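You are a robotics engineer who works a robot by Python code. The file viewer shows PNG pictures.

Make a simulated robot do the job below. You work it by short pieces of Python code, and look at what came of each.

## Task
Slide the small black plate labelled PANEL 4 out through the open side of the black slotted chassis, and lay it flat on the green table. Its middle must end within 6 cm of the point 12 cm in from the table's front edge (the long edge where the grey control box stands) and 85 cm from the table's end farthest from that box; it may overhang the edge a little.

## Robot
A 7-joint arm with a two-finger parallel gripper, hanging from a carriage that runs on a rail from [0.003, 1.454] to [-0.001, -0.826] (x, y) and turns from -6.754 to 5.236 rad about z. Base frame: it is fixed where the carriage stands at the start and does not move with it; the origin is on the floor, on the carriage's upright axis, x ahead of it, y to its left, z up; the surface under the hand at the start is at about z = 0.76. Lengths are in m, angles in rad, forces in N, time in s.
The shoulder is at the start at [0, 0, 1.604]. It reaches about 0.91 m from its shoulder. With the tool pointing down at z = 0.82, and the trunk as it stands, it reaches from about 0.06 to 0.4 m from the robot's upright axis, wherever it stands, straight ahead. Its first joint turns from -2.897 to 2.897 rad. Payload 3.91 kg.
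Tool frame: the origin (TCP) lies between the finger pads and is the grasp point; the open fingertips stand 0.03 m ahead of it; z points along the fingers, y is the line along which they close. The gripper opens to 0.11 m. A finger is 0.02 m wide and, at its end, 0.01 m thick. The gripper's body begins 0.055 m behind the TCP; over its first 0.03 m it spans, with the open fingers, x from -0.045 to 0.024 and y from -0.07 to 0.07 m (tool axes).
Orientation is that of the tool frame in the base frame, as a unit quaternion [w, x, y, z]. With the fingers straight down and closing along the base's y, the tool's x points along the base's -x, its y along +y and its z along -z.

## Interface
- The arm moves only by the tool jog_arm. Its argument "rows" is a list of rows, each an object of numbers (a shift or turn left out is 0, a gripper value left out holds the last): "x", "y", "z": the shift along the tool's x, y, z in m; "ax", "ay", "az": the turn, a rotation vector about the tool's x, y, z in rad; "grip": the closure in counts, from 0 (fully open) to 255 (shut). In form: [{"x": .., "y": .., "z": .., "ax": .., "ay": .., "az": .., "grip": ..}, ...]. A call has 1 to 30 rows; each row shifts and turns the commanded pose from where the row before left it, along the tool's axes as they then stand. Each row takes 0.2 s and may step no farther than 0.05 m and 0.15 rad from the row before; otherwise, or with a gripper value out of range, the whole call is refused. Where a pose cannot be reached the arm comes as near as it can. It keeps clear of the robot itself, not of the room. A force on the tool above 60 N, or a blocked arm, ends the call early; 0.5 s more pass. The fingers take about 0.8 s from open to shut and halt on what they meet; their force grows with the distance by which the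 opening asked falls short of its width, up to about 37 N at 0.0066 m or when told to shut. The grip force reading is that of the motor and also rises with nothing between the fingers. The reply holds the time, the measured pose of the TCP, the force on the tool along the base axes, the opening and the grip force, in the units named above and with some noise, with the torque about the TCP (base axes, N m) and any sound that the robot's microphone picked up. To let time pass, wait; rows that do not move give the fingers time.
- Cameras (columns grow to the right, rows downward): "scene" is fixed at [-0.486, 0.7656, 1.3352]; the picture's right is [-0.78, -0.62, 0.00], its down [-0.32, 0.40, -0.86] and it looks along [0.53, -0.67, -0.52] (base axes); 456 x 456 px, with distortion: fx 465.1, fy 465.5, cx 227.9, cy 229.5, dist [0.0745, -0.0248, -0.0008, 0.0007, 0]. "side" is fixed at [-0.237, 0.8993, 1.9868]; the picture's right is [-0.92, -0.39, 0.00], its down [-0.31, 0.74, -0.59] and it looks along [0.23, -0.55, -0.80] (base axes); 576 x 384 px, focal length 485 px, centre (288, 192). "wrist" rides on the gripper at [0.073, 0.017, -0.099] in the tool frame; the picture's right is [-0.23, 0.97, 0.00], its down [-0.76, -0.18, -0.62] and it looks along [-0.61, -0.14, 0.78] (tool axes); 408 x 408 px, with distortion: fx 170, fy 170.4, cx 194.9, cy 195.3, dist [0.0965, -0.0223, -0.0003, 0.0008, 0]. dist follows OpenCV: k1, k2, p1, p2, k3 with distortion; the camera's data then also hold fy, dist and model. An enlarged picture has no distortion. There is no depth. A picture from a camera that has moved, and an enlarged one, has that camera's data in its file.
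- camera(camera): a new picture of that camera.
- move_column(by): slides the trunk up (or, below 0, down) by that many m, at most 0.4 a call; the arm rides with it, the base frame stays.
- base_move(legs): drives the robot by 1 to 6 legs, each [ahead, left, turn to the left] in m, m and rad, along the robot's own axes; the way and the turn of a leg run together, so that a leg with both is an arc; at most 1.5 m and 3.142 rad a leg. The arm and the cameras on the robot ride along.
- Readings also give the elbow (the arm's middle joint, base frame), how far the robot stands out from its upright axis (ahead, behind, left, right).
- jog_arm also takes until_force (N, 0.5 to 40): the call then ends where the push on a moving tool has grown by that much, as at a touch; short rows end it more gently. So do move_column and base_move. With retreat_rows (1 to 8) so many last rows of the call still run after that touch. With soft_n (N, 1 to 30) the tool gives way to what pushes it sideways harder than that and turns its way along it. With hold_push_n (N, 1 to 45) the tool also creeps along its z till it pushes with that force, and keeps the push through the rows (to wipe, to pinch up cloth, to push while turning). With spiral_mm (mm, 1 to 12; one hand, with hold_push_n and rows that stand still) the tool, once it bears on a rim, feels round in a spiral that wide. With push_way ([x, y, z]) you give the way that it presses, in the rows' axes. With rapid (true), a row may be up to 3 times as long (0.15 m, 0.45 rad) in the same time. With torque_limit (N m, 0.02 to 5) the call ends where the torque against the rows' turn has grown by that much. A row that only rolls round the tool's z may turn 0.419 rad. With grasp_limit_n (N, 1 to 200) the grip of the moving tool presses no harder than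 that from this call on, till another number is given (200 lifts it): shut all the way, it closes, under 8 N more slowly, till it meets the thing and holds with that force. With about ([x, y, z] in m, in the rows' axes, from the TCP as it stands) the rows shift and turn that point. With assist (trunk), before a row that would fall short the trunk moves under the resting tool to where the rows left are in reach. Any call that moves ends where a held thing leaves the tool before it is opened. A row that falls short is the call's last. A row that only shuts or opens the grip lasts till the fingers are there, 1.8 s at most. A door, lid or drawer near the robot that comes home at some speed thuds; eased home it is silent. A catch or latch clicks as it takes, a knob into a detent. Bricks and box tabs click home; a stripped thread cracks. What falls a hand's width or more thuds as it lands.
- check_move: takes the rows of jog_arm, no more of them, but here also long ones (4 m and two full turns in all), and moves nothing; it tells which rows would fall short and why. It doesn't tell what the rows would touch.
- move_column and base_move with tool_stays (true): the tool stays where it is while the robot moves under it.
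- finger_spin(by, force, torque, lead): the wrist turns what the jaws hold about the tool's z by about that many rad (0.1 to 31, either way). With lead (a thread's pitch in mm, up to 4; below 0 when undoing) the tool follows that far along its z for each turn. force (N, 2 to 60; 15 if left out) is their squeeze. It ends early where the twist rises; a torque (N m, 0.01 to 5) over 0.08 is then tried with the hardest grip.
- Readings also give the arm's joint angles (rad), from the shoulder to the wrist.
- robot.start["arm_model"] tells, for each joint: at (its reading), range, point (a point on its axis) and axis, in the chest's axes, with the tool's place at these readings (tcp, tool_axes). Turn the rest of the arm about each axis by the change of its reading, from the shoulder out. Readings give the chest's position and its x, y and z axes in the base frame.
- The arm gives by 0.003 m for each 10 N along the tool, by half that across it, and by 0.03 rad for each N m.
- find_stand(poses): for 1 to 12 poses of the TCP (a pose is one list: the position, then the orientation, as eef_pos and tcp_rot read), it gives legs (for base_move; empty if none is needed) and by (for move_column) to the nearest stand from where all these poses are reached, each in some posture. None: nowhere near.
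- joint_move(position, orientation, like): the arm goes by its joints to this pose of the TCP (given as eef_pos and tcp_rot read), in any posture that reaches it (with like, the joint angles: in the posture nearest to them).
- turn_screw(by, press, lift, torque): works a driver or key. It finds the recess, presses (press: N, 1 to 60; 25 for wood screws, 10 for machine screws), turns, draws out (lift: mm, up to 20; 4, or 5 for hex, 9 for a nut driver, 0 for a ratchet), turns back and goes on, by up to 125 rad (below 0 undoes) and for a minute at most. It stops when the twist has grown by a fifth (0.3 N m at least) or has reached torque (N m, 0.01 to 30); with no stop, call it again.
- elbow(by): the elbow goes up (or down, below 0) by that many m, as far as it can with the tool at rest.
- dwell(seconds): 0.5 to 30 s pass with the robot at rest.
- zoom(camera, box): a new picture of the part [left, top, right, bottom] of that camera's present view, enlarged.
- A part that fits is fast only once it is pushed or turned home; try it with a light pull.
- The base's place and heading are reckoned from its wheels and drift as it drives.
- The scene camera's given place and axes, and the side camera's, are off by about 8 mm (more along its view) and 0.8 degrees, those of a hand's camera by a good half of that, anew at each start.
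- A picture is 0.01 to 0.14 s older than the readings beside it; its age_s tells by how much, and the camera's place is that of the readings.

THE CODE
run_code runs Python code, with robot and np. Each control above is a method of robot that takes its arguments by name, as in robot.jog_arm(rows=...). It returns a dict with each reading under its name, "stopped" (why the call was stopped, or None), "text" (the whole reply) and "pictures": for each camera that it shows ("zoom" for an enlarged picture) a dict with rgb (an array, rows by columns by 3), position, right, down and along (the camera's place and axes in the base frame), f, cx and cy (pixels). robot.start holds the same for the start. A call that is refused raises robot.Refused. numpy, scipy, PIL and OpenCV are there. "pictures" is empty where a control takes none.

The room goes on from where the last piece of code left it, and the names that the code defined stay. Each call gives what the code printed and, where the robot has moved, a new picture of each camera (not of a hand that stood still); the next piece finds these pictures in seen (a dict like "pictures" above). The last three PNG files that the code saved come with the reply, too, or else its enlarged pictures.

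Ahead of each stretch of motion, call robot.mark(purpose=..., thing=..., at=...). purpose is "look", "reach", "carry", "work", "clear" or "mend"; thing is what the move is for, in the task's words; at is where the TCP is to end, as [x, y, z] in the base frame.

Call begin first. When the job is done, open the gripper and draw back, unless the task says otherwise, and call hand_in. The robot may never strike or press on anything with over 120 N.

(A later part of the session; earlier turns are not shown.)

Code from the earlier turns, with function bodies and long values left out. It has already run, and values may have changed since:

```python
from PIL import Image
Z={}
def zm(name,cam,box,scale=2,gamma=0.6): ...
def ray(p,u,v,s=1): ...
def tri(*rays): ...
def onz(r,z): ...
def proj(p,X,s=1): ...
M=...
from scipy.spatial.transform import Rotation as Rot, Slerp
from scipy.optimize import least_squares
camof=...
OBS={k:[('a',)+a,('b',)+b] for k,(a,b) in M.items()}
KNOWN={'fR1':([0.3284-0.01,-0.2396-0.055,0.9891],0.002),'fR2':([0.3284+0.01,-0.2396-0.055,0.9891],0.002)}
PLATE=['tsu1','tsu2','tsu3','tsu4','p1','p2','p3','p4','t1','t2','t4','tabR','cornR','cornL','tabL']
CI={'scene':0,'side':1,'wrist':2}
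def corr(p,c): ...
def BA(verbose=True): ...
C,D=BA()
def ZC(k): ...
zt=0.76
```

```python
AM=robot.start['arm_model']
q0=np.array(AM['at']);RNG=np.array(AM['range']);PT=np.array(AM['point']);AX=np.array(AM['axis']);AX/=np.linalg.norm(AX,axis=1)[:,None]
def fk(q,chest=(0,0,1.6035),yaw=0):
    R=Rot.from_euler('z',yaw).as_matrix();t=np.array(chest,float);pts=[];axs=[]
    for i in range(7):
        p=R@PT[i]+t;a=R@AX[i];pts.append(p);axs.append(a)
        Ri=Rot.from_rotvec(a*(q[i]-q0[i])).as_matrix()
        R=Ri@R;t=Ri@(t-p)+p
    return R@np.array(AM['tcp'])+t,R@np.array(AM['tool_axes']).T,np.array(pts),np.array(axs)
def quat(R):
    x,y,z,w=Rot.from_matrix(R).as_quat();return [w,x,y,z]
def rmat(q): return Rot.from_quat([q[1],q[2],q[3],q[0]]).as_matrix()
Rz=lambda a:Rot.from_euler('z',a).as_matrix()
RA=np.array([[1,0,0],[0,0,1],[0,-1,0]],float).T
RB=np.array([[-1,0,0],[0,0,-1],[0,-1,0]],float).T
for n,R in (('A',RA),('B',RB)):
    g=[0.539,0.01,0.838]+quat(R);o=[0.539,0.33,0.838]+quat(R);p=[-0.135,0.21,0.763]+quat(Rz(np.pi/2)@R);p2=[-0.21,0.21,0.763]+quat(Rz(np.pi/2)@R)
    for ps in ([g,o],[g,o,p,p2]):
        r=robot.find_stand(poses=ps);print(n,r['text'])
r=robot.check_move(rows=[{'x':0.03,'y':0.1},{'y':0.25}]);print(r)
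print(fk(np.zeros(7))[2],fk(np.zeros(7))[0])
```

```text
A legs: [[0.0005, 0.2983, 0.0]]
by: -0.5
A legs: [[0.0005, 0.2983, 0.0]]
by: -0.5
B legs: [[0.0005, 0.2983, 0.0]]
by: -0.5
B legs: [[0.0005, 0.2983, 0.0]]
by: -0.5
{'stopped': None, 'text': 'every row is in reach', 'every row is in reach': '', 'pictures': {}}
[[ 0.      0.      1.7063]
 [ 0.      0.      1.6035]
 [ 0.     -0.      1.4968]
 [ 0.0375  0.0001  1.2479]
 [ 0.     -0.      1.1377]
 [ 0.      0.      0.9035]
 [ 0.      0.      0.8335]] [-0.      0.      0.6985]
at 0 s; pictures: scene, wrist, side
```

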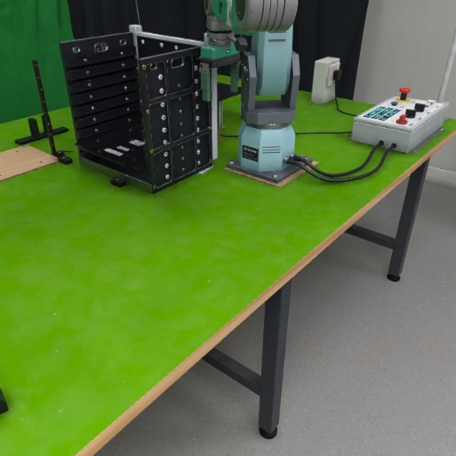

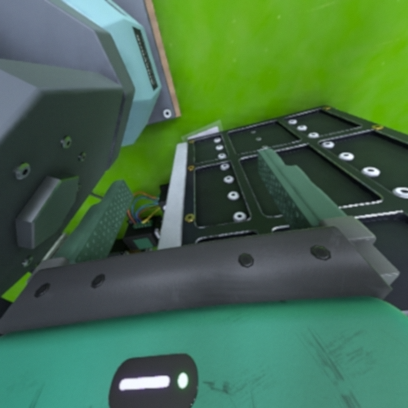

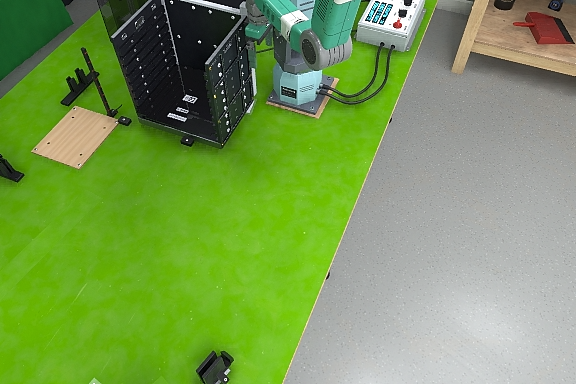

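```python
def jac(q,chest,yaw):
    p,R,pts,axs=fk(q,chest,yaw)
    J=np.vstack([np.cross(axs,p-pts).T,axs.T]);return p,R,pts,J
def ik(q,pos,Rd,chest,yaw=0,it=80,ez=None):
    q=np.array(q,float)
    for k in range(it):
        p,R,pts,J=jac(q,chest,yaw)
        e=np.r_[pos-p,Rot.from_matrix(Rd@R.T).as_rotvec()]
        if ez is not None:
            Je=np.zeros(7);Je[:3]=np.cross(J[3:,:3].T,pts[3]-pts[:3])[:,2]
            J=np.vstack([J,Je]);e=np.r_[e,ez-pts[3,2]]
        if np.linalg.norm(e)<2e-4:break
        dq=J.T@np.linalg.solve(J@J.T+1e-4*np.eye(len(e)),e)
        dq*=min(1,0.3/np.abs(dq).max())
        q=np.clip(q+dq,RNG[:,0],RNG[:,1])
    return q,np.linalg.norm(e),pts
rng=np.random.default_rng(0)
def sols(pos,Rd,chest,yaw=0,ez=None,n=25):
    out=[]
    for i in range(n):
        q,e,pts=ik(rng.uniform(RNG[:,0],RNG[:,1]),np.array(pos),Rd,chest,yaw,50,ez)
        if e<1e-3 and all(np.abs(q-o[0]).max()>0.2 for o in out): out.append((q,pts[3]))
    return out
np.set_printoptions(precision=2)
ch=(0,0.40,1.15)
for n,R in (('A',RA),('B',RB)):
    for nm,pos,Rd in (('grasp',[0.539,0.01,0.838],R),('out',[0.539,0.33,0.838],R),('place',[-0.135,0.21,0.763],Rz(np.pi/2)@R)):
        for ez in (0.98,1.08):
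            for q,e in sols(pos,Rd,ch,0,ez): print(n,nm,ez,q,e)
np.set_printoptions(precision=4)
```

```text
A grasp 0.98 [-0.23  1.09  1.75  1.   -0.09  0.77  0.57] [0.31 0.44 0.98]
A grasp 0.98 [ 0.89  1.09 -1.75  1.   -0.25 -1.78 -2.74] [0.22 0.18 0.98]
A grasp 0.98 [-2.25 -1.09  1.39  1.   -0.25 -1.78 -2.74] [0.22 0.18 0.98]
A grasp 1.08 [ 0.01  1.46  2.51  1.   -1.21  1.05  1.02] [0.35 0.38 1.08]
A grasp 1.08 [ 0.65  1.46 -2.51  1.    0.65 -1.69 -2.3 ] [0.29 0.2  1.08]
A grasp 1.08 [ 0.01  1.46  2.51  1.    1.94 -1.05 -2.12] [0.35 0.38 1.08]
A grasp 1.08 [ 0.65  1.46 -2.51  1.   -2.49  1.69  0.84] [0.29 0.2  1.08]
A out 0.98 [ 2.29 -1.09 -1.36  1.09  0.21  1.24  0.41] [0.23 0.61 0.98]
A out 0.98 [-0.86  1.09  1.78  1.09  0.21  1.24  0.41] [0.23 0.61 0.98]
A out 1.08 [-0.63  1.45  2.44  1.09  2.51 -1.33 -2.29] [0.3  0.59 1.08]
A out 1.08 [-0.63  1.45  2.44  1.09 -0.63  1.33  0.85] [0.3  0.59 1.08]
A place 0.98 [ 0.34 -1.14  0.87  1.57  2.6  -1.58 -0.63] [-0.3   0.48  0.98]
A place 0.98 [ 0.34 -1.14  0.87  1.57 -0.54  1.58  2.52] [-0.3   0.48  0.98]
A place 0.98 [-2.8   1.14 -2.27  1.57  2.6  -1.58 -0.63] [-0.3   0.48  0.98]
B grasp 0.98 [-2.25 -1.09  1.39  1.   -0.25 -1.78  0.4 ] [0.22 0.18 0.98]
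B grasp 0.98 [-0.23  1.09  1.75  1.   -0.1   0.77 -2.57] [0.31 0.44 0.98]
B grasp 1.08 [ 0.01  1.46  2.51  1.   -1.21  1.05 -2.12] [0.35 0.38 1.08]
B grasp 1.08 [ 0.65  1.46 -2.51  1.   -2.49  1.69 -2.3 ] [0.29 0.2  1.08]
B grasp 1.08 [ 0.01  1.46  2.51  1.    1.93 -1.05  1.02] [0.35 0.38 1.08]
B grasp 1.08 [ 0.65  1.46 -2.51  1.    0.65 -1.69  0.84] [0.29 0.2  1.08]
B out 0.98 [-0.86  1.09  1.78  1.09  0.21  1.24 -2.73] [0.23 0.61 0.98]
B out 0.98 [ 2.29 -1.09 -1.36  1.09  0.21  1.24 -2.73] [0.23 0.61 0.98]
B out 1.08 [-0.63  1.45  2.44  1.09  2.51 -1.33  0.85] [0.3  0.59 1.08]
B place 0.98 [ 0.34 -1.14  0.87  1.57  2.6  -1.58  2.52] [-0.3   0.48  0.98]
B place 0.98 [-2.8   1.14 -2.27  1.57  2.6  -1.58  2.52] [-0.3   0.48  0.98]
B place 0.98 [ 0.34 -1.14  0.87  1.57 -0.54  1.58 -0.62] [-0.3   0.48  0.98]
at 0 s; pictures: none, as the robot has not moved
```

```python
np.set_printoptions(precision=2)
def marg(q): return np.minimum(q-RNG[:,0],RNG[:,1]-q).min()
RNG0=RNG.copy()
def scan(pos,Rd,ch,yaw,seed,ezs):
    global RNG
    RNG=RNG0.copy();RNG[[0,2,4,6]]=[-7,7];RNG[5]=[-3,3]
    q=np.array(seed,float);out=[]
    for ez in ezs:
        q1,e,pts=ik(q,np.array(pos),Rd,ch,yaw,100,ez)
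        if e<1e-3: q=q1;out.append((q1,pts[3]))
    RNG=RNG0.copy()
    for q,e in out: print('   ',q,e,round(marg(q),2))
seed=[-0.23,1.09,1.75,1,-0.1,0.77,-2.57]
for ch,yaw in (((0,0.37,1.2),0),((0,0.27,1.11),1.4)):
    s=list(seed);s[0]+=yaw
    print(ch,'grasp');scan([0.539,0.01,0.838],RB,ch,yaw,s,np.arange(1.08,0.85,-0.03))
    print(ch,'out');scan([0.539,0.32,0.838],RB,ch,yaw,s,np.arange(1.08,0.85,-0.03))
for ch,yaw,q1 in (((0,-0.05,1.2),1.2,-1.6),((0,0.1,1.2),1.2,-2),((0,0.27,1.11),1.4,-2.6)):
    s=[q1,1,2,1.4,0,1.5,-2.5]
    print(ch,'place');scan([-0.135,0.21,0.763],Rz(np.pi/2)@RB,ch,yaw,s,np.arange(1.08,0.85,-0.03))
np.set_printoptions(precision=4)
zm('j','side',[180,334,255,384],2,0.6)
zm('k','scene',[0,360,80,440],2,0.6)
zm('l','side',[160,50,256,114],2,0.45)
```

```text
(0, 0.37, 1.2) grasp
    [-0.04  1.31  2.45  0.86 -1.04  1.09 -2.16] [0.34 0.36 1.08] 0.11
    [-0.14  1.19  2.14  0.86 -0.63  0.97 -2.29] [0.32 0.39 1.05] 0.43
    [-0.21  1.07  1.87  0.86 -0.25  0.91 -2.44] [0.31 0.4  1.02] 0.56
    [-0.23  0.94  1.59  0.86  0.15  0.9  -2.62] [0.29 0.4  0.99] 0.39
    [-0.2   0.8   1.24  0.86  0.58  0.96 -2.79] [0.26 0.39 0.96] 0.21
    [-0.01  0.63  0.62  0.86  1.13  1.12 -2.96] [0.23 0.35 0.93] 0.05
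(0, 0.37, 1.2) out
    [-0.6   1.31  2.45  0.86 -0.58  1.44 -2.31] [0.29 0.54 1.08] 0.11
    [-0.7   1.19  2.14  0.86 -0.21  1.38 -2.46] [0.27 0.56 1.05] 0.43
    [-0.77  1.07  1.87  0.86  0.11  1.37 -2.6 ] [0.25 0.56 1.02] 0.4
    [-0.79  0.94  1.59  0.86  0.43  1.41 -2.73] [0.23 0.55 0.99] 0.27
    [-0.76  0.8   1.24  0.86  0.77  1.49 -2.86] [0.21 0.53 0.96] 0.15
    [-0.57  0.63  0.62  0.86  1.23  1.67 -2.97] [0.21 0.48 0.93] 0.03
(0, 0.27, 1.11) grasp
    [ 1.06  1.57  2.43  1.28 -0.96  1.05 -2.15] [0.34 0.37 1.08] 0.14
    [ 0.96  1.47  2.24  1.28 -0.71  0.95 -2.27] [0.33 0.39 1.05] 0.32
    [ 0.89  1.37  2.09  1.28 -0.47  0.88 -2.4 ] [0.32 0.41 1.02] 0.48
    [ 0.84  1.27  1.95  1.28 -0.22  0.84 -2.54] [0.3  0.42 0.99] 0.46
    [ 0.81  1.16  1.81  1.28  0.03  0.83 -2.69] [0.29 0.42 0.96] 0.31
    [ 0.79  1.05  1.66  1.28  0.29  0.85 -2.85] [0.27 0.42 0.93] 0.15
    [ 0.78  0.93  1.5   1.28  0.54  0.9  -2.99] [0.26 0.41 0.9 ] 0.01
    [ 0.81  0.8   1.3   1.28  0.8   0.98 -3.12] [0.24 0.38 0.87] -0.12
(0, 0.27, 1.11) out
    [ 0.78  1.59  2.79  0.96 -0.88  1.68 -2.27] [0.3  0.46 1.08] -0.22
    [ 0.61  1.48  2.4   0.96 -0.49  1.54 -2.43] [0.27 0.5  1.05] 0.17
    [ 0.52  1.37  2.14  0.96 -0.21  1.49 -2.57] [0.24 0.52 1.02] 0.43
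    [ 0.47  1.26  1.91  0.96  0.03  1.48 -2.69] [0.23 0.52 0.99] 0.31
    [ 0.44  1.15  1.69  0.96  0.27  1.5  -2.81] [0.21 0.51 0.96] 0.19
    [ 0.44  1.03  1.46  0.96  0.51  1.55 -2.92] [0.21 0.5  0.93] 0.08
    [ 0.48  0.9   1.17  0.96  0.77  1.63 -3.04] [0.2  0.48 0.9 ] -0.03
    [ 0.62  0.75  0.72  0.96  1.1   1.78 -3.15] [0.21 0.44 0.87] -0.14
(0, -0.05, 1.2) place
    [-1.61  1.33  2.75  1.25 -0.21  1.54 -1.96] [-0.31  0.07  1.08] -0.18
    [-1.8   1.22  2.5   1.25  0.09  1.53 -2.17] [-0.32  0.02  1.05] 0.06
    [-1.93  1.11  2.32  1.25  0.32  1.56 -2.34] [-0.31 -0.02  1.02] 0.24
    [-2.04  1.    2.17  1.25  0.52  1.62 -2.47] [-0.29 -0.05  0.99] 0.38
    [-2.13  0.88  2.02  1.25  0.71  1.71 -2.59] [-0.26 -0.06  0.96] 0.3
    [-2.2   0.74  1.86  1.25  0.9   1.82 -2.7 ] [-0.23 -0.07  0.93] 0.19
    [-2.25  0.58  1.66  1.25  1.1   1.96 -2.8 ] [-0.19 -0.07  0.9 ] 0.05
    [-2.21  0.36  1.31  1.25  1.37  2.18 -2.88] [-0.14 -0.05  0.87] -0.17
(0, 0.1, 1.2) place
    [-2.08  1.32  2.72  1.49  0.22  1.48 -2.01] [-0.34  0.07  1.08] -0.16
    [-2.26  1.22  2.55  1.49  0.46  1.55 -2.21] [-0.31  0.02  1.05] 0.02
    [-2.41  1.12  2.42  1.49  0.64  1.64 -2.36] [-0.29 -0.02  1.02] 0.15
    [-2.53  1.01  2.3   1.49  0.79  1.74 -2.48] [-0.25 -0.04  0.99] 0.26
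    [-2.65  0.89  2.2   1.49  0.93  1.86 -2.58] [-0.22 -0.05  0.96] 0.14
    [-2.77  0.76  2.11  1.49  1.07  2.   -2.67] [-0.18 -0.05  0.93] 0.01
    [-2.89  0.61  2.02  1.49  1.21  2.16 -2.76] [-0.14 -0.04  0.9 ] -0.15
    [-3.06  0.42  1.93  1.49  1.39  2.36 -2.83] [-0.09 -0.    0.87] -0.36
(0, 0.27, 1.11) place
    [-2.36  1.58  2.74  1.82  0.56  1.6  -2.03] [-0.3   0.08  1.08] -0.18
    [-2.54  1.49  2.59  1.82  0.7   1.72 -2.2 ] [-0.26  0.03  1.05] -0.02
    [-2.67  1.4   2.47  1.82  0.8   1.83 -2.32] [-0.23  0.01  1.02] 0.09
    [-2.78  1.3   2.38  1.82  0.88  1.94 -2.42] [-0.19 -0.01  0.99] 0.06
    [-2.88  1.21  2.3   1.82  0.94  2.05 -2.52] [-0.16 -0.01  0.96] -0.05
    [-2.97  1.11  2.23  1.82  1.    2.16 -2.61] [-0.13 -0.01  0.93] -0.16
    [-3.06  1.    2.17  1.82  1.05  2.28 -2.69] [-0.1 -0.   0.9] -0.27
    [-3.15  0.89  2.11  1.82  1.09  2.4  -2.79] [-0.07  0.02  0.87] -0.39
j {'position': array([-0.237 ,  0.8993,  1.9868]), 'right': array([-0.9223, -0.3865,  0.    ]), 'down': array([-0.3108,  0.7418, -0.5943]), 'along': array([ 0.2297, -0.5481, -0.8042]), 'f': 3726.6, 'cx': 829.4, 'cy': -1090.6, 'age_s': 0.097, 'rgb': (384, 576, 3)}
k {'position': array([-0.486 ,  0.7656,  1.3352]), 'right': array([-0.7822, -0.623 ,  0.    ]), 'down': array([-0.3223,  0.4046, -0.8558]), 'along': array([ 0.5332, -0.6694, -0.5173]), 'f': 2698.9, 'cx': 1298.4, 'cy': -743.0, 'age_s': 0.059, 'rgb': (456, 456, 3)}
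l {'position': array([-0.237 ,  0.8993,  1.9868]), 'right': array([-0.9223, -0.3865,  0.    ]), 'down': array([-0.3108,  0.7418, -0.5943]), 'along': array([ 0.2297, -0.5481, -0.8042]), 'f': 2911.4, 'cx': 768.0, 'cy': 852.0, 'age_s': 0.097, 'rgb': (384, 576, 3)}
at 0 s; pictures: j.png, k.png, l.png
```

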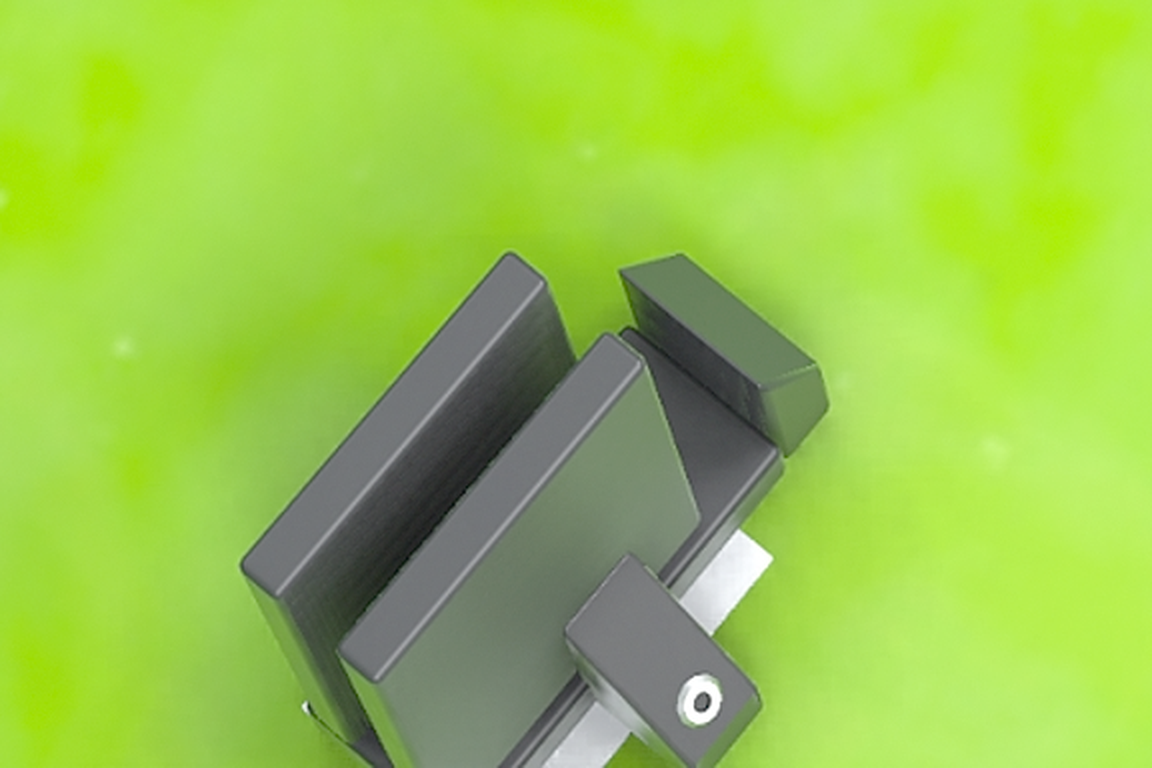

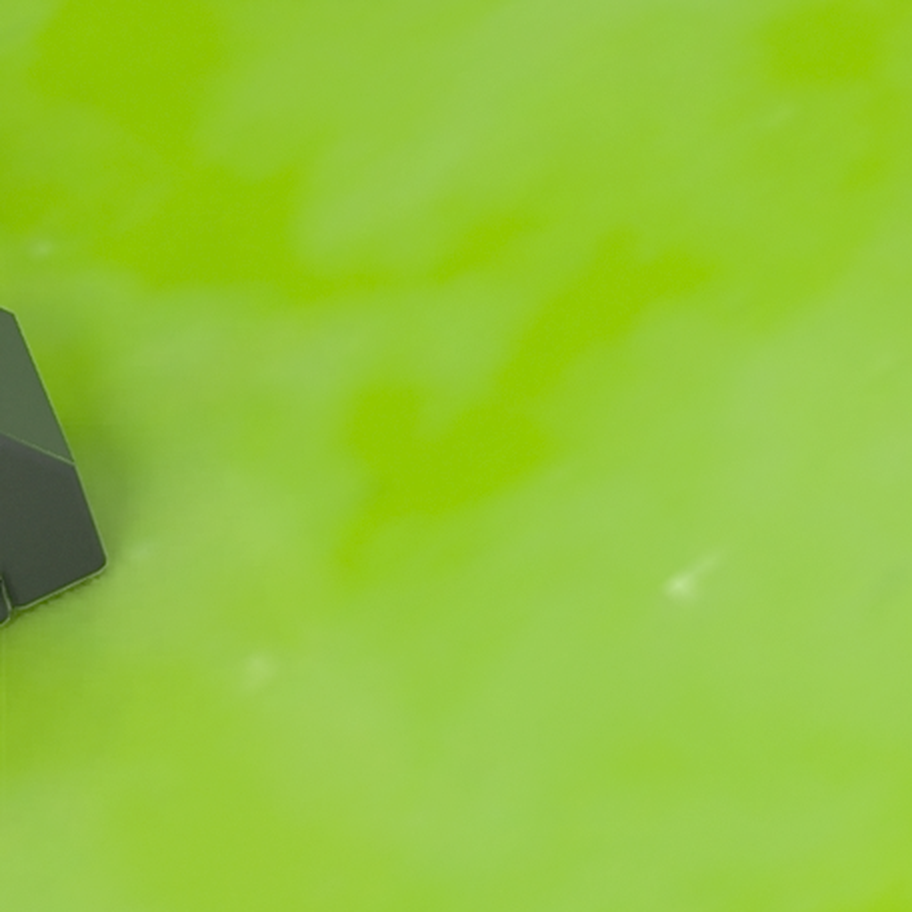

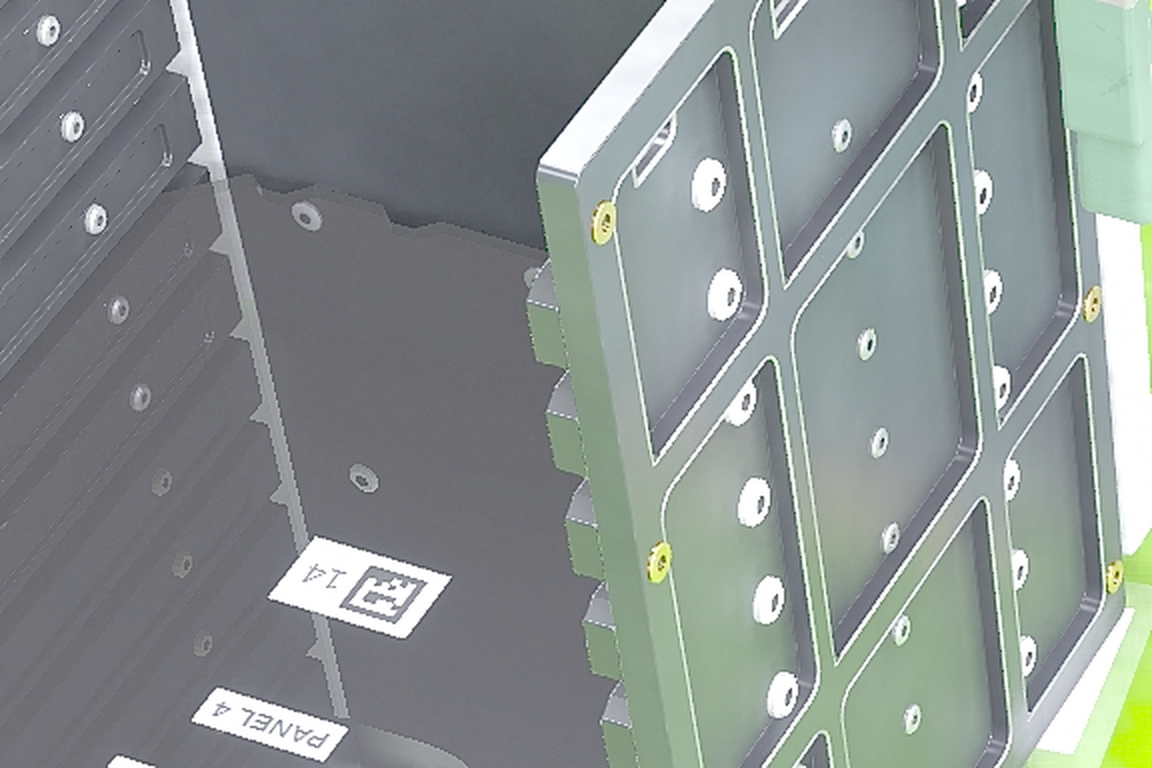

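```python
for uv in [(166,191),(248,175),(318,184),(383,206),(440,223),(540,250)]:
    print('back',onz(ray(corr(Z['l'],C[1]),*uv,2),0.840))
S=robot.start
def pose(r=None):
    r=r or S;return np.array(r['eef_pos']),rmat(r['tcp_rot'])
def mkrows(poses,grips=None,start=None):
    p,R=start or pose();rows=[]
    for i,(p1,R1) in enumerate(poses):
        d=R.T@(p1-p);a=Rot.from_matrix(R.T@R1).as_rotvec()
        row=dict(zip(['x','y','z','ax','ay','az'],map(float,np.r_[d,a])))
        if grips is not None: row['grip']=int(grips[i])
        rows.append(row);p,R=p1,R1
    return rows
def ease(n,k=2):
    w=np.array([min(1,(i+1)/(k+1),(n-i)/(k+1)) for i in range(n)]);return np.cumsum(w)/w.sum()
def line(p1,R1,n,k=2,start=None):
    p,R=start or pose();a=Rot.from_matrix(R1@R.T).as_rotvec()
    return [(p+(np.array(p1)-p)*s,Rot.from_rotvec(a*s).as_matrix()@R) for s in ease(n,k)]
def do(f,**k):
    global S
    S=f(**k);print(S['text']);return S
R0=np.array([[-1,0,0],[0,1,0],[0,0,-1]],float).T
Rx=lambda a:Rot.from_euler('x',a).as_matrix()
robot.mark(purpose='reach',thing='plate labelled PANEL 4',at=[0.539,0.011,0.838])
do(robot.jog_arm,rows=mkrows(line([0.308,-0.21,1.019],Rx(-0.12)@R0,3,1),[60,120,150]))
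if S['stopped'] is None:
    do(robot.base_move,legs=[[0,0.355,0]])
```

```text
back [ 0.6825 -0.2389  0.84  ]
back [ 0.6634 -0.2548  0.84  ]
back [ 0.6418 -0.2592  0.84  ]
back [ 0.6187 -0.2577  0.84  ]
back [ 0.5991 -0.2574  0.84  ]
back [ 0.5656 -0.2579  0.84  ]
t: 1.1
eef_pos: [0.3086, -0.211, 1.0188]
tcp_rot: [0.001, 0.001, 0.998, -0.056]
force: [-0.4, -0.4, -0.4]
moment: [0.0, -0.01, -0.01]
width: 0.045
gripper_force: 0.0
joint angles: [0.361, -0.065, 0.171, 1.672, -0.089, -1.55, -0.532]
elbow: [0.0088, -0.0129, 1.2454]
joints allow a turn about the tool's z of: [3.491, -2.443]
trunk travel left (down, up): [-0.526, 0.054]
robot x, y, heading: [0.0005, -0.001, -0.001]
stands out: [0.361, 0.094, 0.094, 0.26]
chest position: [-0.0004, 0.0008, 1.6031]
chest axes: [[1.0, 0.0, 0.0], [0.0, 1.0, 0.0], [0.0, 0.0, 1.0]]
t: 3.5
eef_pos: [0.3091, 0.149, 1.0193]
tcp_rot: [0.001, 0.0, 0.998, -0.056]
force: [-0.1, -0.5, -0.6]
moment: [0.0, -0.01, 0.02]
width: 0.045
gripper_force: 0.0
joint angles: [0.363, -0.063, 0.171, 1.672, -0.087, -1.55, -0.534]
elbow: [0.0136, 0.3504, 1.2457]
trunk travel left (down, up): [-0.526, 0.054]
robot x, y, heading: [0.0022, 0.3572, 0.004]
stands out: [0.361, 0.094, 0.094, 0.26]
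chest position: [0.0003, 0.3585, 1.6037]
chest axes: [[1.0, 0.0014, 0.0], [-0.0014, 1.0, 0.0], [0.0, 0.0, 1.0]]
at 4 s; pictures: scene, wrist, side
```

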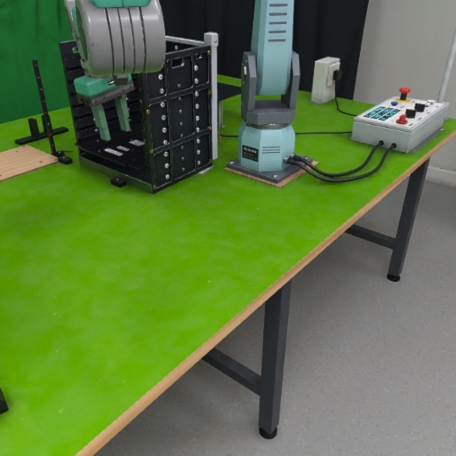

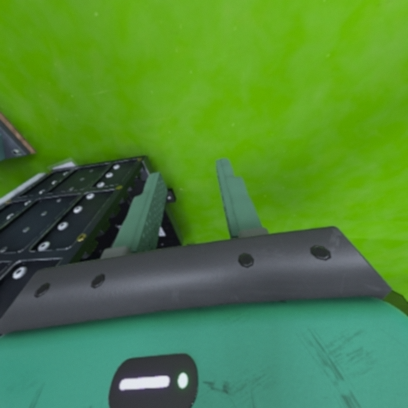

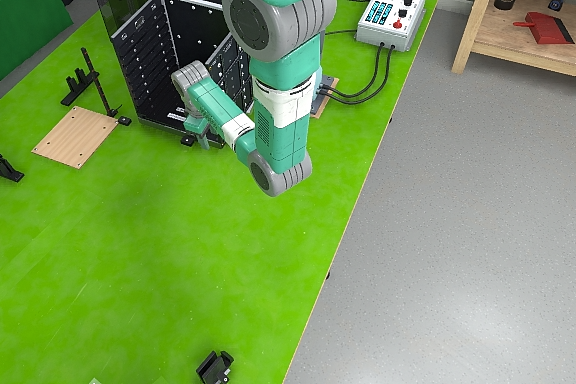

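```python
def zq(name,cam,box,gamma=0.7):
    r=robot.zoom(camera=cam,box=box);p=r['pictures']['zoom'];Z[name]=p;camof[name]=cam
    im=(255*(p['rgb']/255.)**gamma).astype(np.uint8)
    Image.fromarray(im).resize((im.shape[1]*2,im.shape[0]*2),Image.LANCZOS).save(name+'.png')
zq('w2','wrist',[10,100,210,300])
rows=mkrows(line([0.45,0.12,1.01],Rx(-np.radians(55))@R0,9))
c=robot.check_move(rows=rows);print(c['text'])
if 'every row' in c['text']:
    do(robot.jog_arm,rows=rows)
```

```text
every row is in reach
t: 5.8
eef_pos: [0.45, 0.1198, 1.0104]
tcp_rot: [0.002, -0.001, 0.886, -0.463]
force: [-0.2, -0.5, -0.1]
moment: [0.01, -0.01, 0.0]
width: 0.045
gripper_force: 0.0
joint angles: [0.182, 0.3, -0.033, 0.937, -1.007, -1.26, 0.197]
elbow: [0.1393, 0.3356, 1.2741]
joints allow a turn about the tool's z of: [2.793, -3.142]
trunk travel left (down, up): [-0.526, 0.054]
robot x, y, heading: [0.0022, 0.3577, 0.004]
stands out: [0.494, 0.094, 0.094, 0.284]
chest position: [0.0002, 0.359, 1.6037]
chest axes: [[1.0, 0.0014, 0.0], [-0.0014, 1.0, 0.0], [0.0, 0.0, 1.0]]
at 6 s; pictures: scene, wrist, side, w2.png
```

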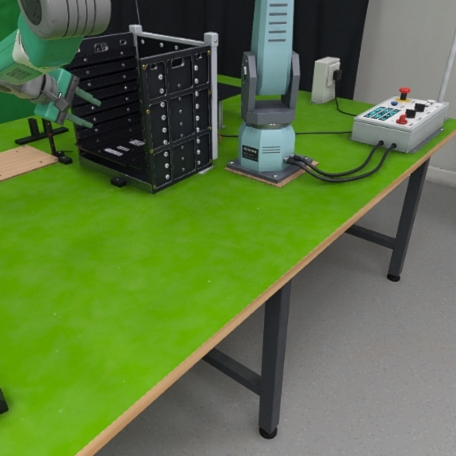

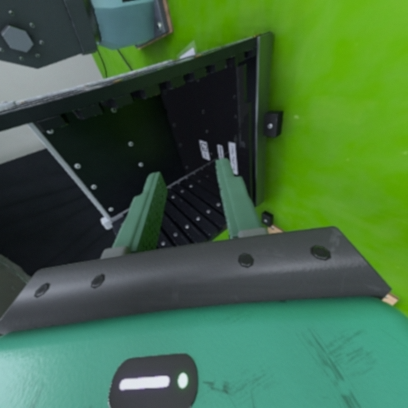

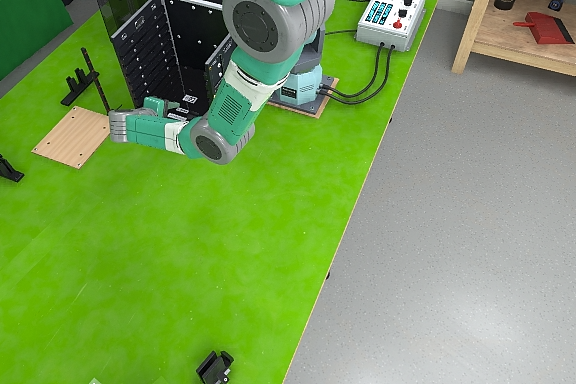

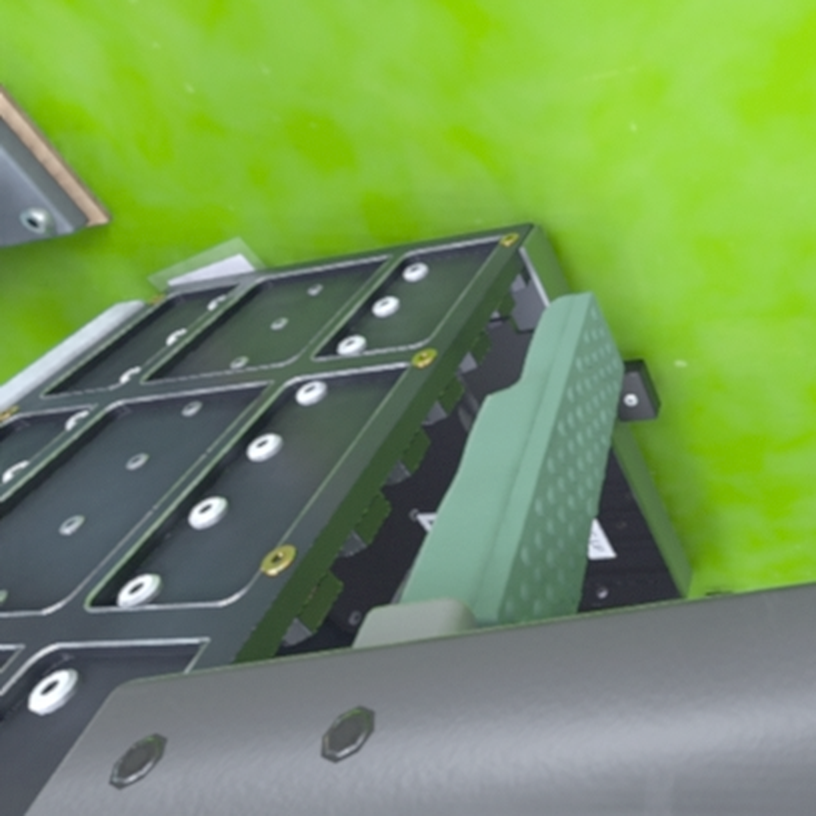

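```python
zq('w3','wrist',[130,25,330,225],0.5)
zq('w4','wrist',[190,95,290,195],0.6)
zq('m','scene',[20,60,116,156],0.7)
def simpath(q,poses,chests,yaws=None):
    out=[]
    for i,((p,R),ch) in enumerate(zip(poses,chests)):
        q,e,pts=ik(q,p,R,ch,0 if yaws is None else yaws[i]);out.append((q,e,pts[3]))
    return out
p,R=pose()
o=simpath(S['joint angles'],[(p,R)]*8,[(0,0.359,z) for z in np.linspace(1.55,1.2,8)])
for a in o[1::2]:print(a[0].round(2),round(a[1],4),a[2].round(3))
o=simpath(o[-1][0],line([0.539,0.075,0.838],RB,8),[(0,0.359,1.2)]*8)
for a in o[1::2]:print(a[0].round(2),round(a[1],4),a[2].round(3))
```

```text
[ 0.17  0.21 -0.02  1.38 -0.95 -1.45 -0.1 ] 0.0001 [0.108 0.341 1.16 ]
[ 0.17  0.22 -0.02  1.65 -0.94 -1.62 -0.33] 0.0 [0.113 0.34  1.061]
[ 0.18  0.31 -0.02  1.83 -0.97 -1.77 -0.55] 0.0 [0.142 0.335 0.973]
[ 0.18  0.47 -0.03  1.93 -1.02 -1.92 -0.77] 0.0 [0.191 0.325 0.9  ]
[ 0.19  0.42 -0.06  1.84 -1.07 -1.8  -0.66] 0.0 [0.177 0.327 0.891]
[ 0.21  0.38 -0.1   1.6  -1.21 -1.6  -0.42] 0.0001 [0.165 0.328 0.884]
[ 0.23  0.43 -0.15  1.23 -1.4  -1.48 -0.1 ] 0.0001 [0.179 0.322 0.893]
[ 0.24  0.51 -0.17  0.97 -1.5  -1.47  0.1 ] 0.0 [0.202 0.316 0.908]
at 6 s; pictures: w3.png, w4.png, m.png
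```

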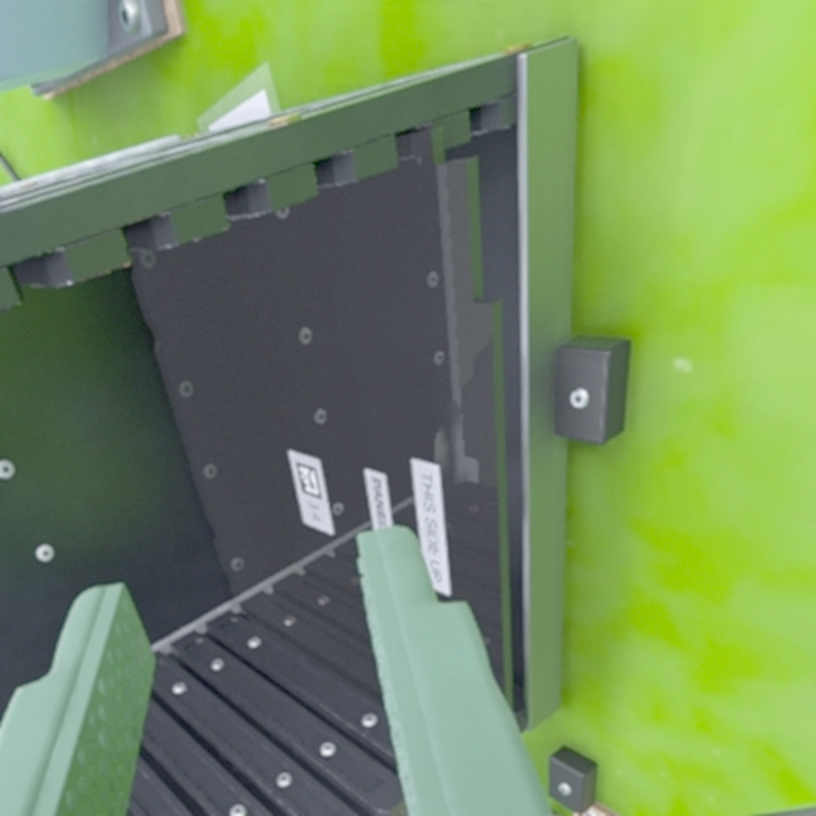

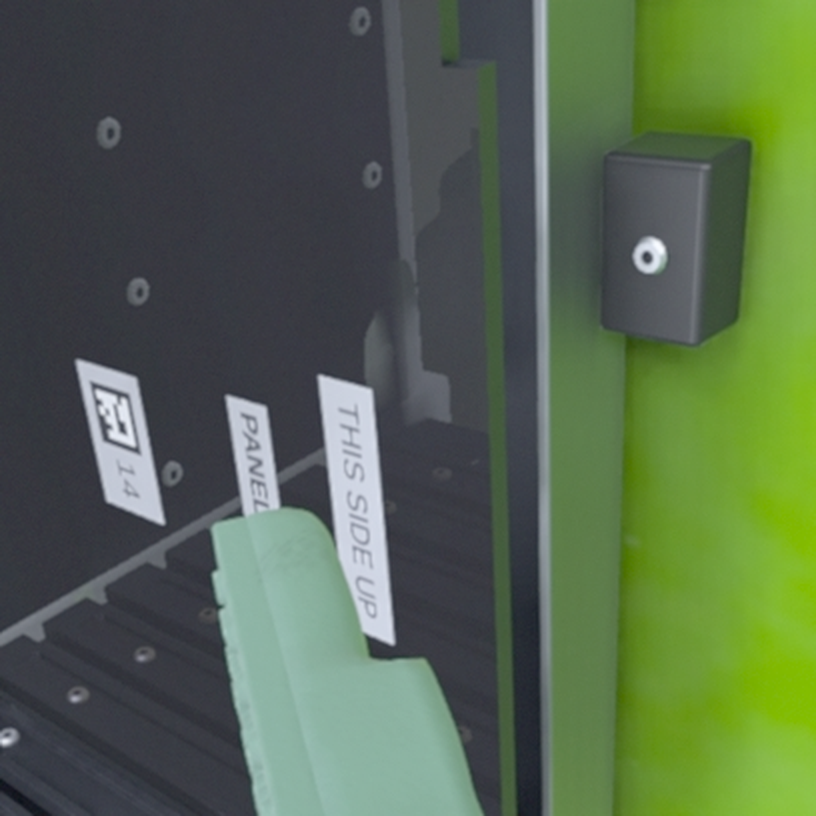

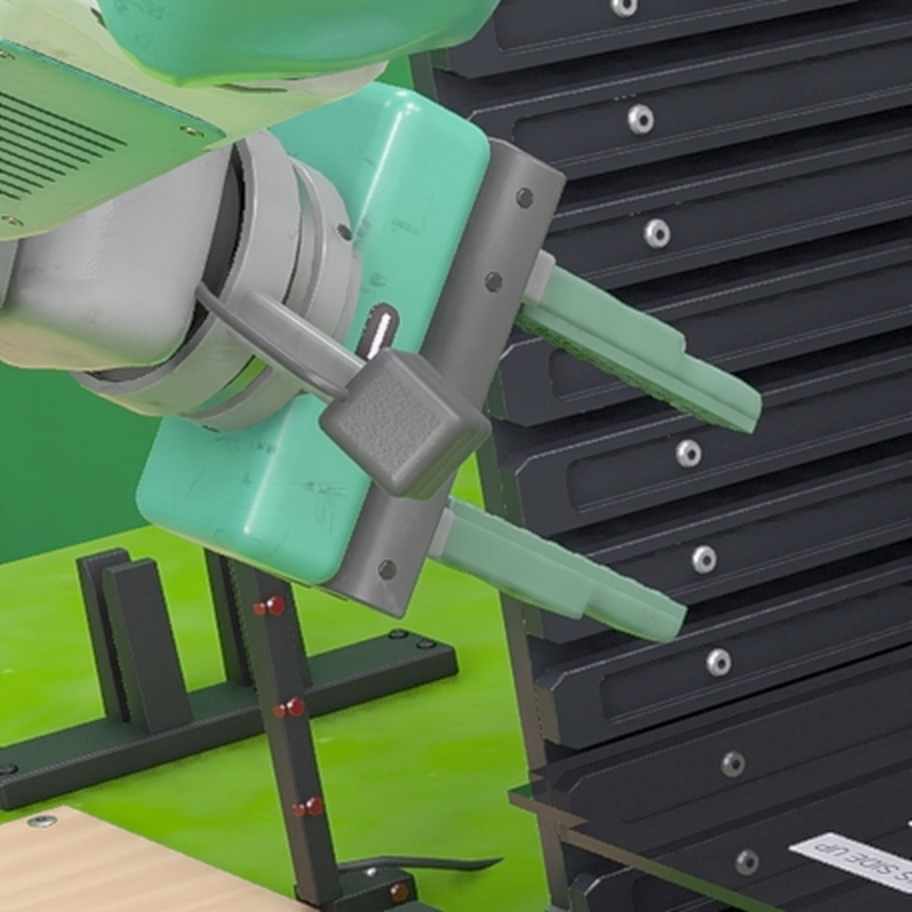

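```python
add={'brass1':[('w2',509,239)],'brass2':[('w2',424,358)],'brass3':[('w2',278,560)],'s1':[('w2',415,270)],'s2':[('w2',385,305)],'s3':[('w2',350,344)],'s4':[('w2',311,390)],'s5':[('w2',263,445)],'s6':[('w2',206,510)],
'screw':[('w2',631,400),('w4',648,257)],'wcorner':[('w2',111,220),('w3',185,34)],'bolt':[('w2',33,221)],
'tsu1':[('w4',394,644)],'tsu3':[('w4',318,375)],'tsu4':[('w4',372,389)],'p3':[('w4',226,395)],'p4':[('w4',267,405)],'t1':[('w4',164,524)],'t2':[('w4',106,500)],'t4':[('w4',136,377)],'tabR':[('w4',479,65)],'cornR':[('w3',467,158)],'chR':[('w3',578,39)],'lipR':[('w3',523,55)]}
for k,v in add.items(): OBS[k]+=v
p,R=pose()
C,D=BA()
for t,uv in (([0.01,0.0225,0.03],(688,607)),([0.01,-0.0225,0.03],(753,434))):
    print(proj(ZC('m'),p+R@np.array(t),2),uv)
do(robot.move_column,by=-0.4,tool_stays=True)
```

```text
[[ 0.0048 -0.0027 -0.0117 -0.0007  0.0046 -0.0036]
 [-0.0007  0.0045 -0.0041 -0.0044  0.001   0.0069]
 [ 0.0043 -0.0057  0.0039 -0.0013  0.0098  0.0043]] 0.5491386129963993
tsu1 [ 0.5747 -0.0081  0.8385]
tsu2 [ 0.5745 -0.0239  0.8386]
tsu3 [ 0.5083 -0.0239  0.8388]
tsu4 [ 0.5088 -0.0088  0.8377]
p1 [ 0.5636 -0.0451  0.838 ]
p2 [ 0.5634 -0.0591  0.838 ]
p3 [ 0.5203 -0.0578  0.8384]
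p4 [ 0.5201 -0.0438  0.8381]
t1 [ 0.5675 -0.0958  0.8383]
t2 [ 0.5674 -0.1226  0.8385]
t4 [ 0.5237 -0.0964  0.8375]
tabR [0.4434 0.0237 0.8378]
cornR [0.4023 0.0157 0.8379]
cornL [0.6813 0.0144 0.8377]
tabL [0.639  0.025  0.8387]
chR [ 0.3824 -0.0055  0.7592]
chL [ 0.7024 -0.0046  0.7593]
lipR [ 0.382  -0.0056  0.7862]
lipL [ 0.7023 -0.0056  0.7871]
screw [0.5012 0.0134 0.7755]
brass1 [ 0.38   -0.0142  0.778 ]
brass2 [ 0.38   -0.0141  0.8824]
brass3 [ 0.3797 -0.0143  0.9867]
bb1 [ 0.3794 -0.2529  0.7779]
bb2 [ 0.3793 -0.2526  0.8822]
s1 [ 0.3848 -0.0701  0.7874]
s2 [ 0.3847 -0.0701  0.8216]
s3 [ 0.3846 -0.0702  0.8556]
s4 [ 0.3845 -0.07    0.8898]
s5 [ 0.3846 -0.0704  0.9236]
s6 [ 0.3845 -0.0704  0.9577]
wcorner [ 0.3346 -0.2628  0.7599]
bolt [ 0.32   -0.2816  0.7827]
fR1 [ 0.3197 -0.2955  0.988 ]
fR2 [ 0.3383 -0.2957  0.9876]
gs1 [ 0.3056 -0.1942  1.0818]
gs2 [ 0.306  -0.2148  1.0816]
[692.12   596.8065] (688, 607)
[754.0866 428.8576] (753, 434)
t: 12.1
eef_pos: [0.4503, 0.1198, 1.0107]
tcp_rot: [0.001, 0.0, 0.887, -0.461]
force: [-0.1, -0.8, -0.5]
moment: [0.02, 0.01, -0.01]
width: 0.045
gripper_force: 0.1
joint angles: [0.188, 0.457, -0.033, 1.927, -1.014, -1.913, -0.761]
elbow: [0.1892, 0.3244, 0.903]
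trunk travel left (down, up): [-0.126, 0.454]
robot x, y, heading: [0.0021, 0.3577, 0.004]
stands out: [0.503, 0.094, 0.094, 0.284]
chest position: [0.0006, 0.3594, 1.2058]
chest axes: [[1.0, 0.0014, 0.0], [-0.0014, 1.0, 0.0], [0.0, 0.0, 1.0]]
at 12 s; pictures: scene, wrist, side
```

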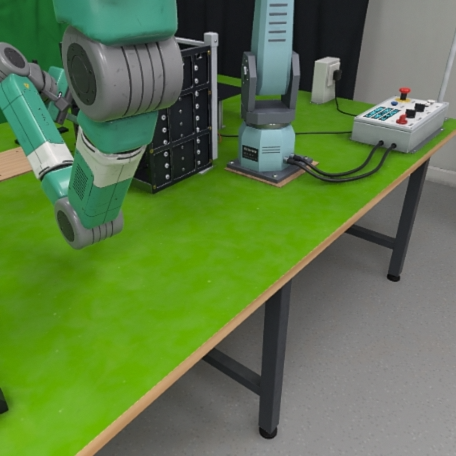

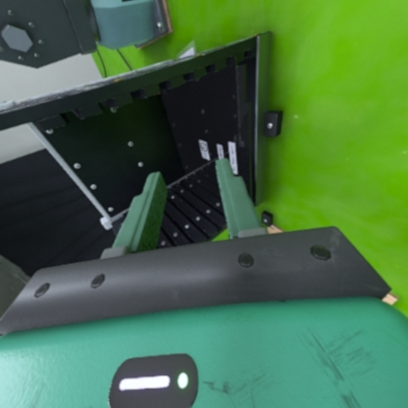

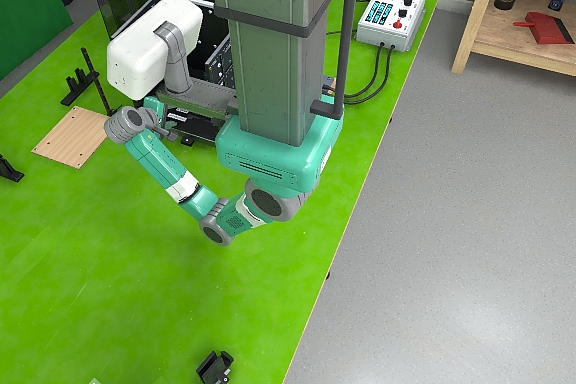

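```python
rows=mkrows(line([0.541,0.068,0.837],RB,10),np.linspace(150,180,10))
c=robot.check_move(rows=rows);print(c['text'])
if 'every row' in c['text']:
    do(robot.jog_arm,rows=rows)
zq('w5','wrist',[70,0,320,250],0.5)
zq('w6','wrist',[140,130,260,250],0.5)
zq('n','side',[120,85,225,155],0.6)
```

```text
every row is in reach
t: 14.7
eef_pos: [0.5415, 0.0662, 0.8355]
tcp_rot: [-0.001, 0.001, -0.705, 0.709]
force: [0.1, -0.5, -0.2]
moment: [0.02, 0.01, 0.02]
width: 0.0324
gripper_force: 0.1
joint angles: [0.255, 0.529, -0.178, 0.913, -1.501, -1.459, 0.138]
elbow: [0.2053, 0.3148, 0.9163]
joints allow a turn about the tool's z of: [2.793, -3.142]
trunk travel left (down, up): [-0.126, 0.454]
robot x, y, heading: [0.0021, 0.3577, 0.004]
stands out: [0.585, 0.094, 0.094, 0.323]
chest position: [0.0005, 0.3594, 1.2059]
chest axes: [[1.0, 0.0014, 0.0], [-0.0014, 1.0, 0.0], [0.0, 0.0, 1.0]]
at 15 s; pictures: scene, wrist, side, w5.png, w6.png, n.png
```

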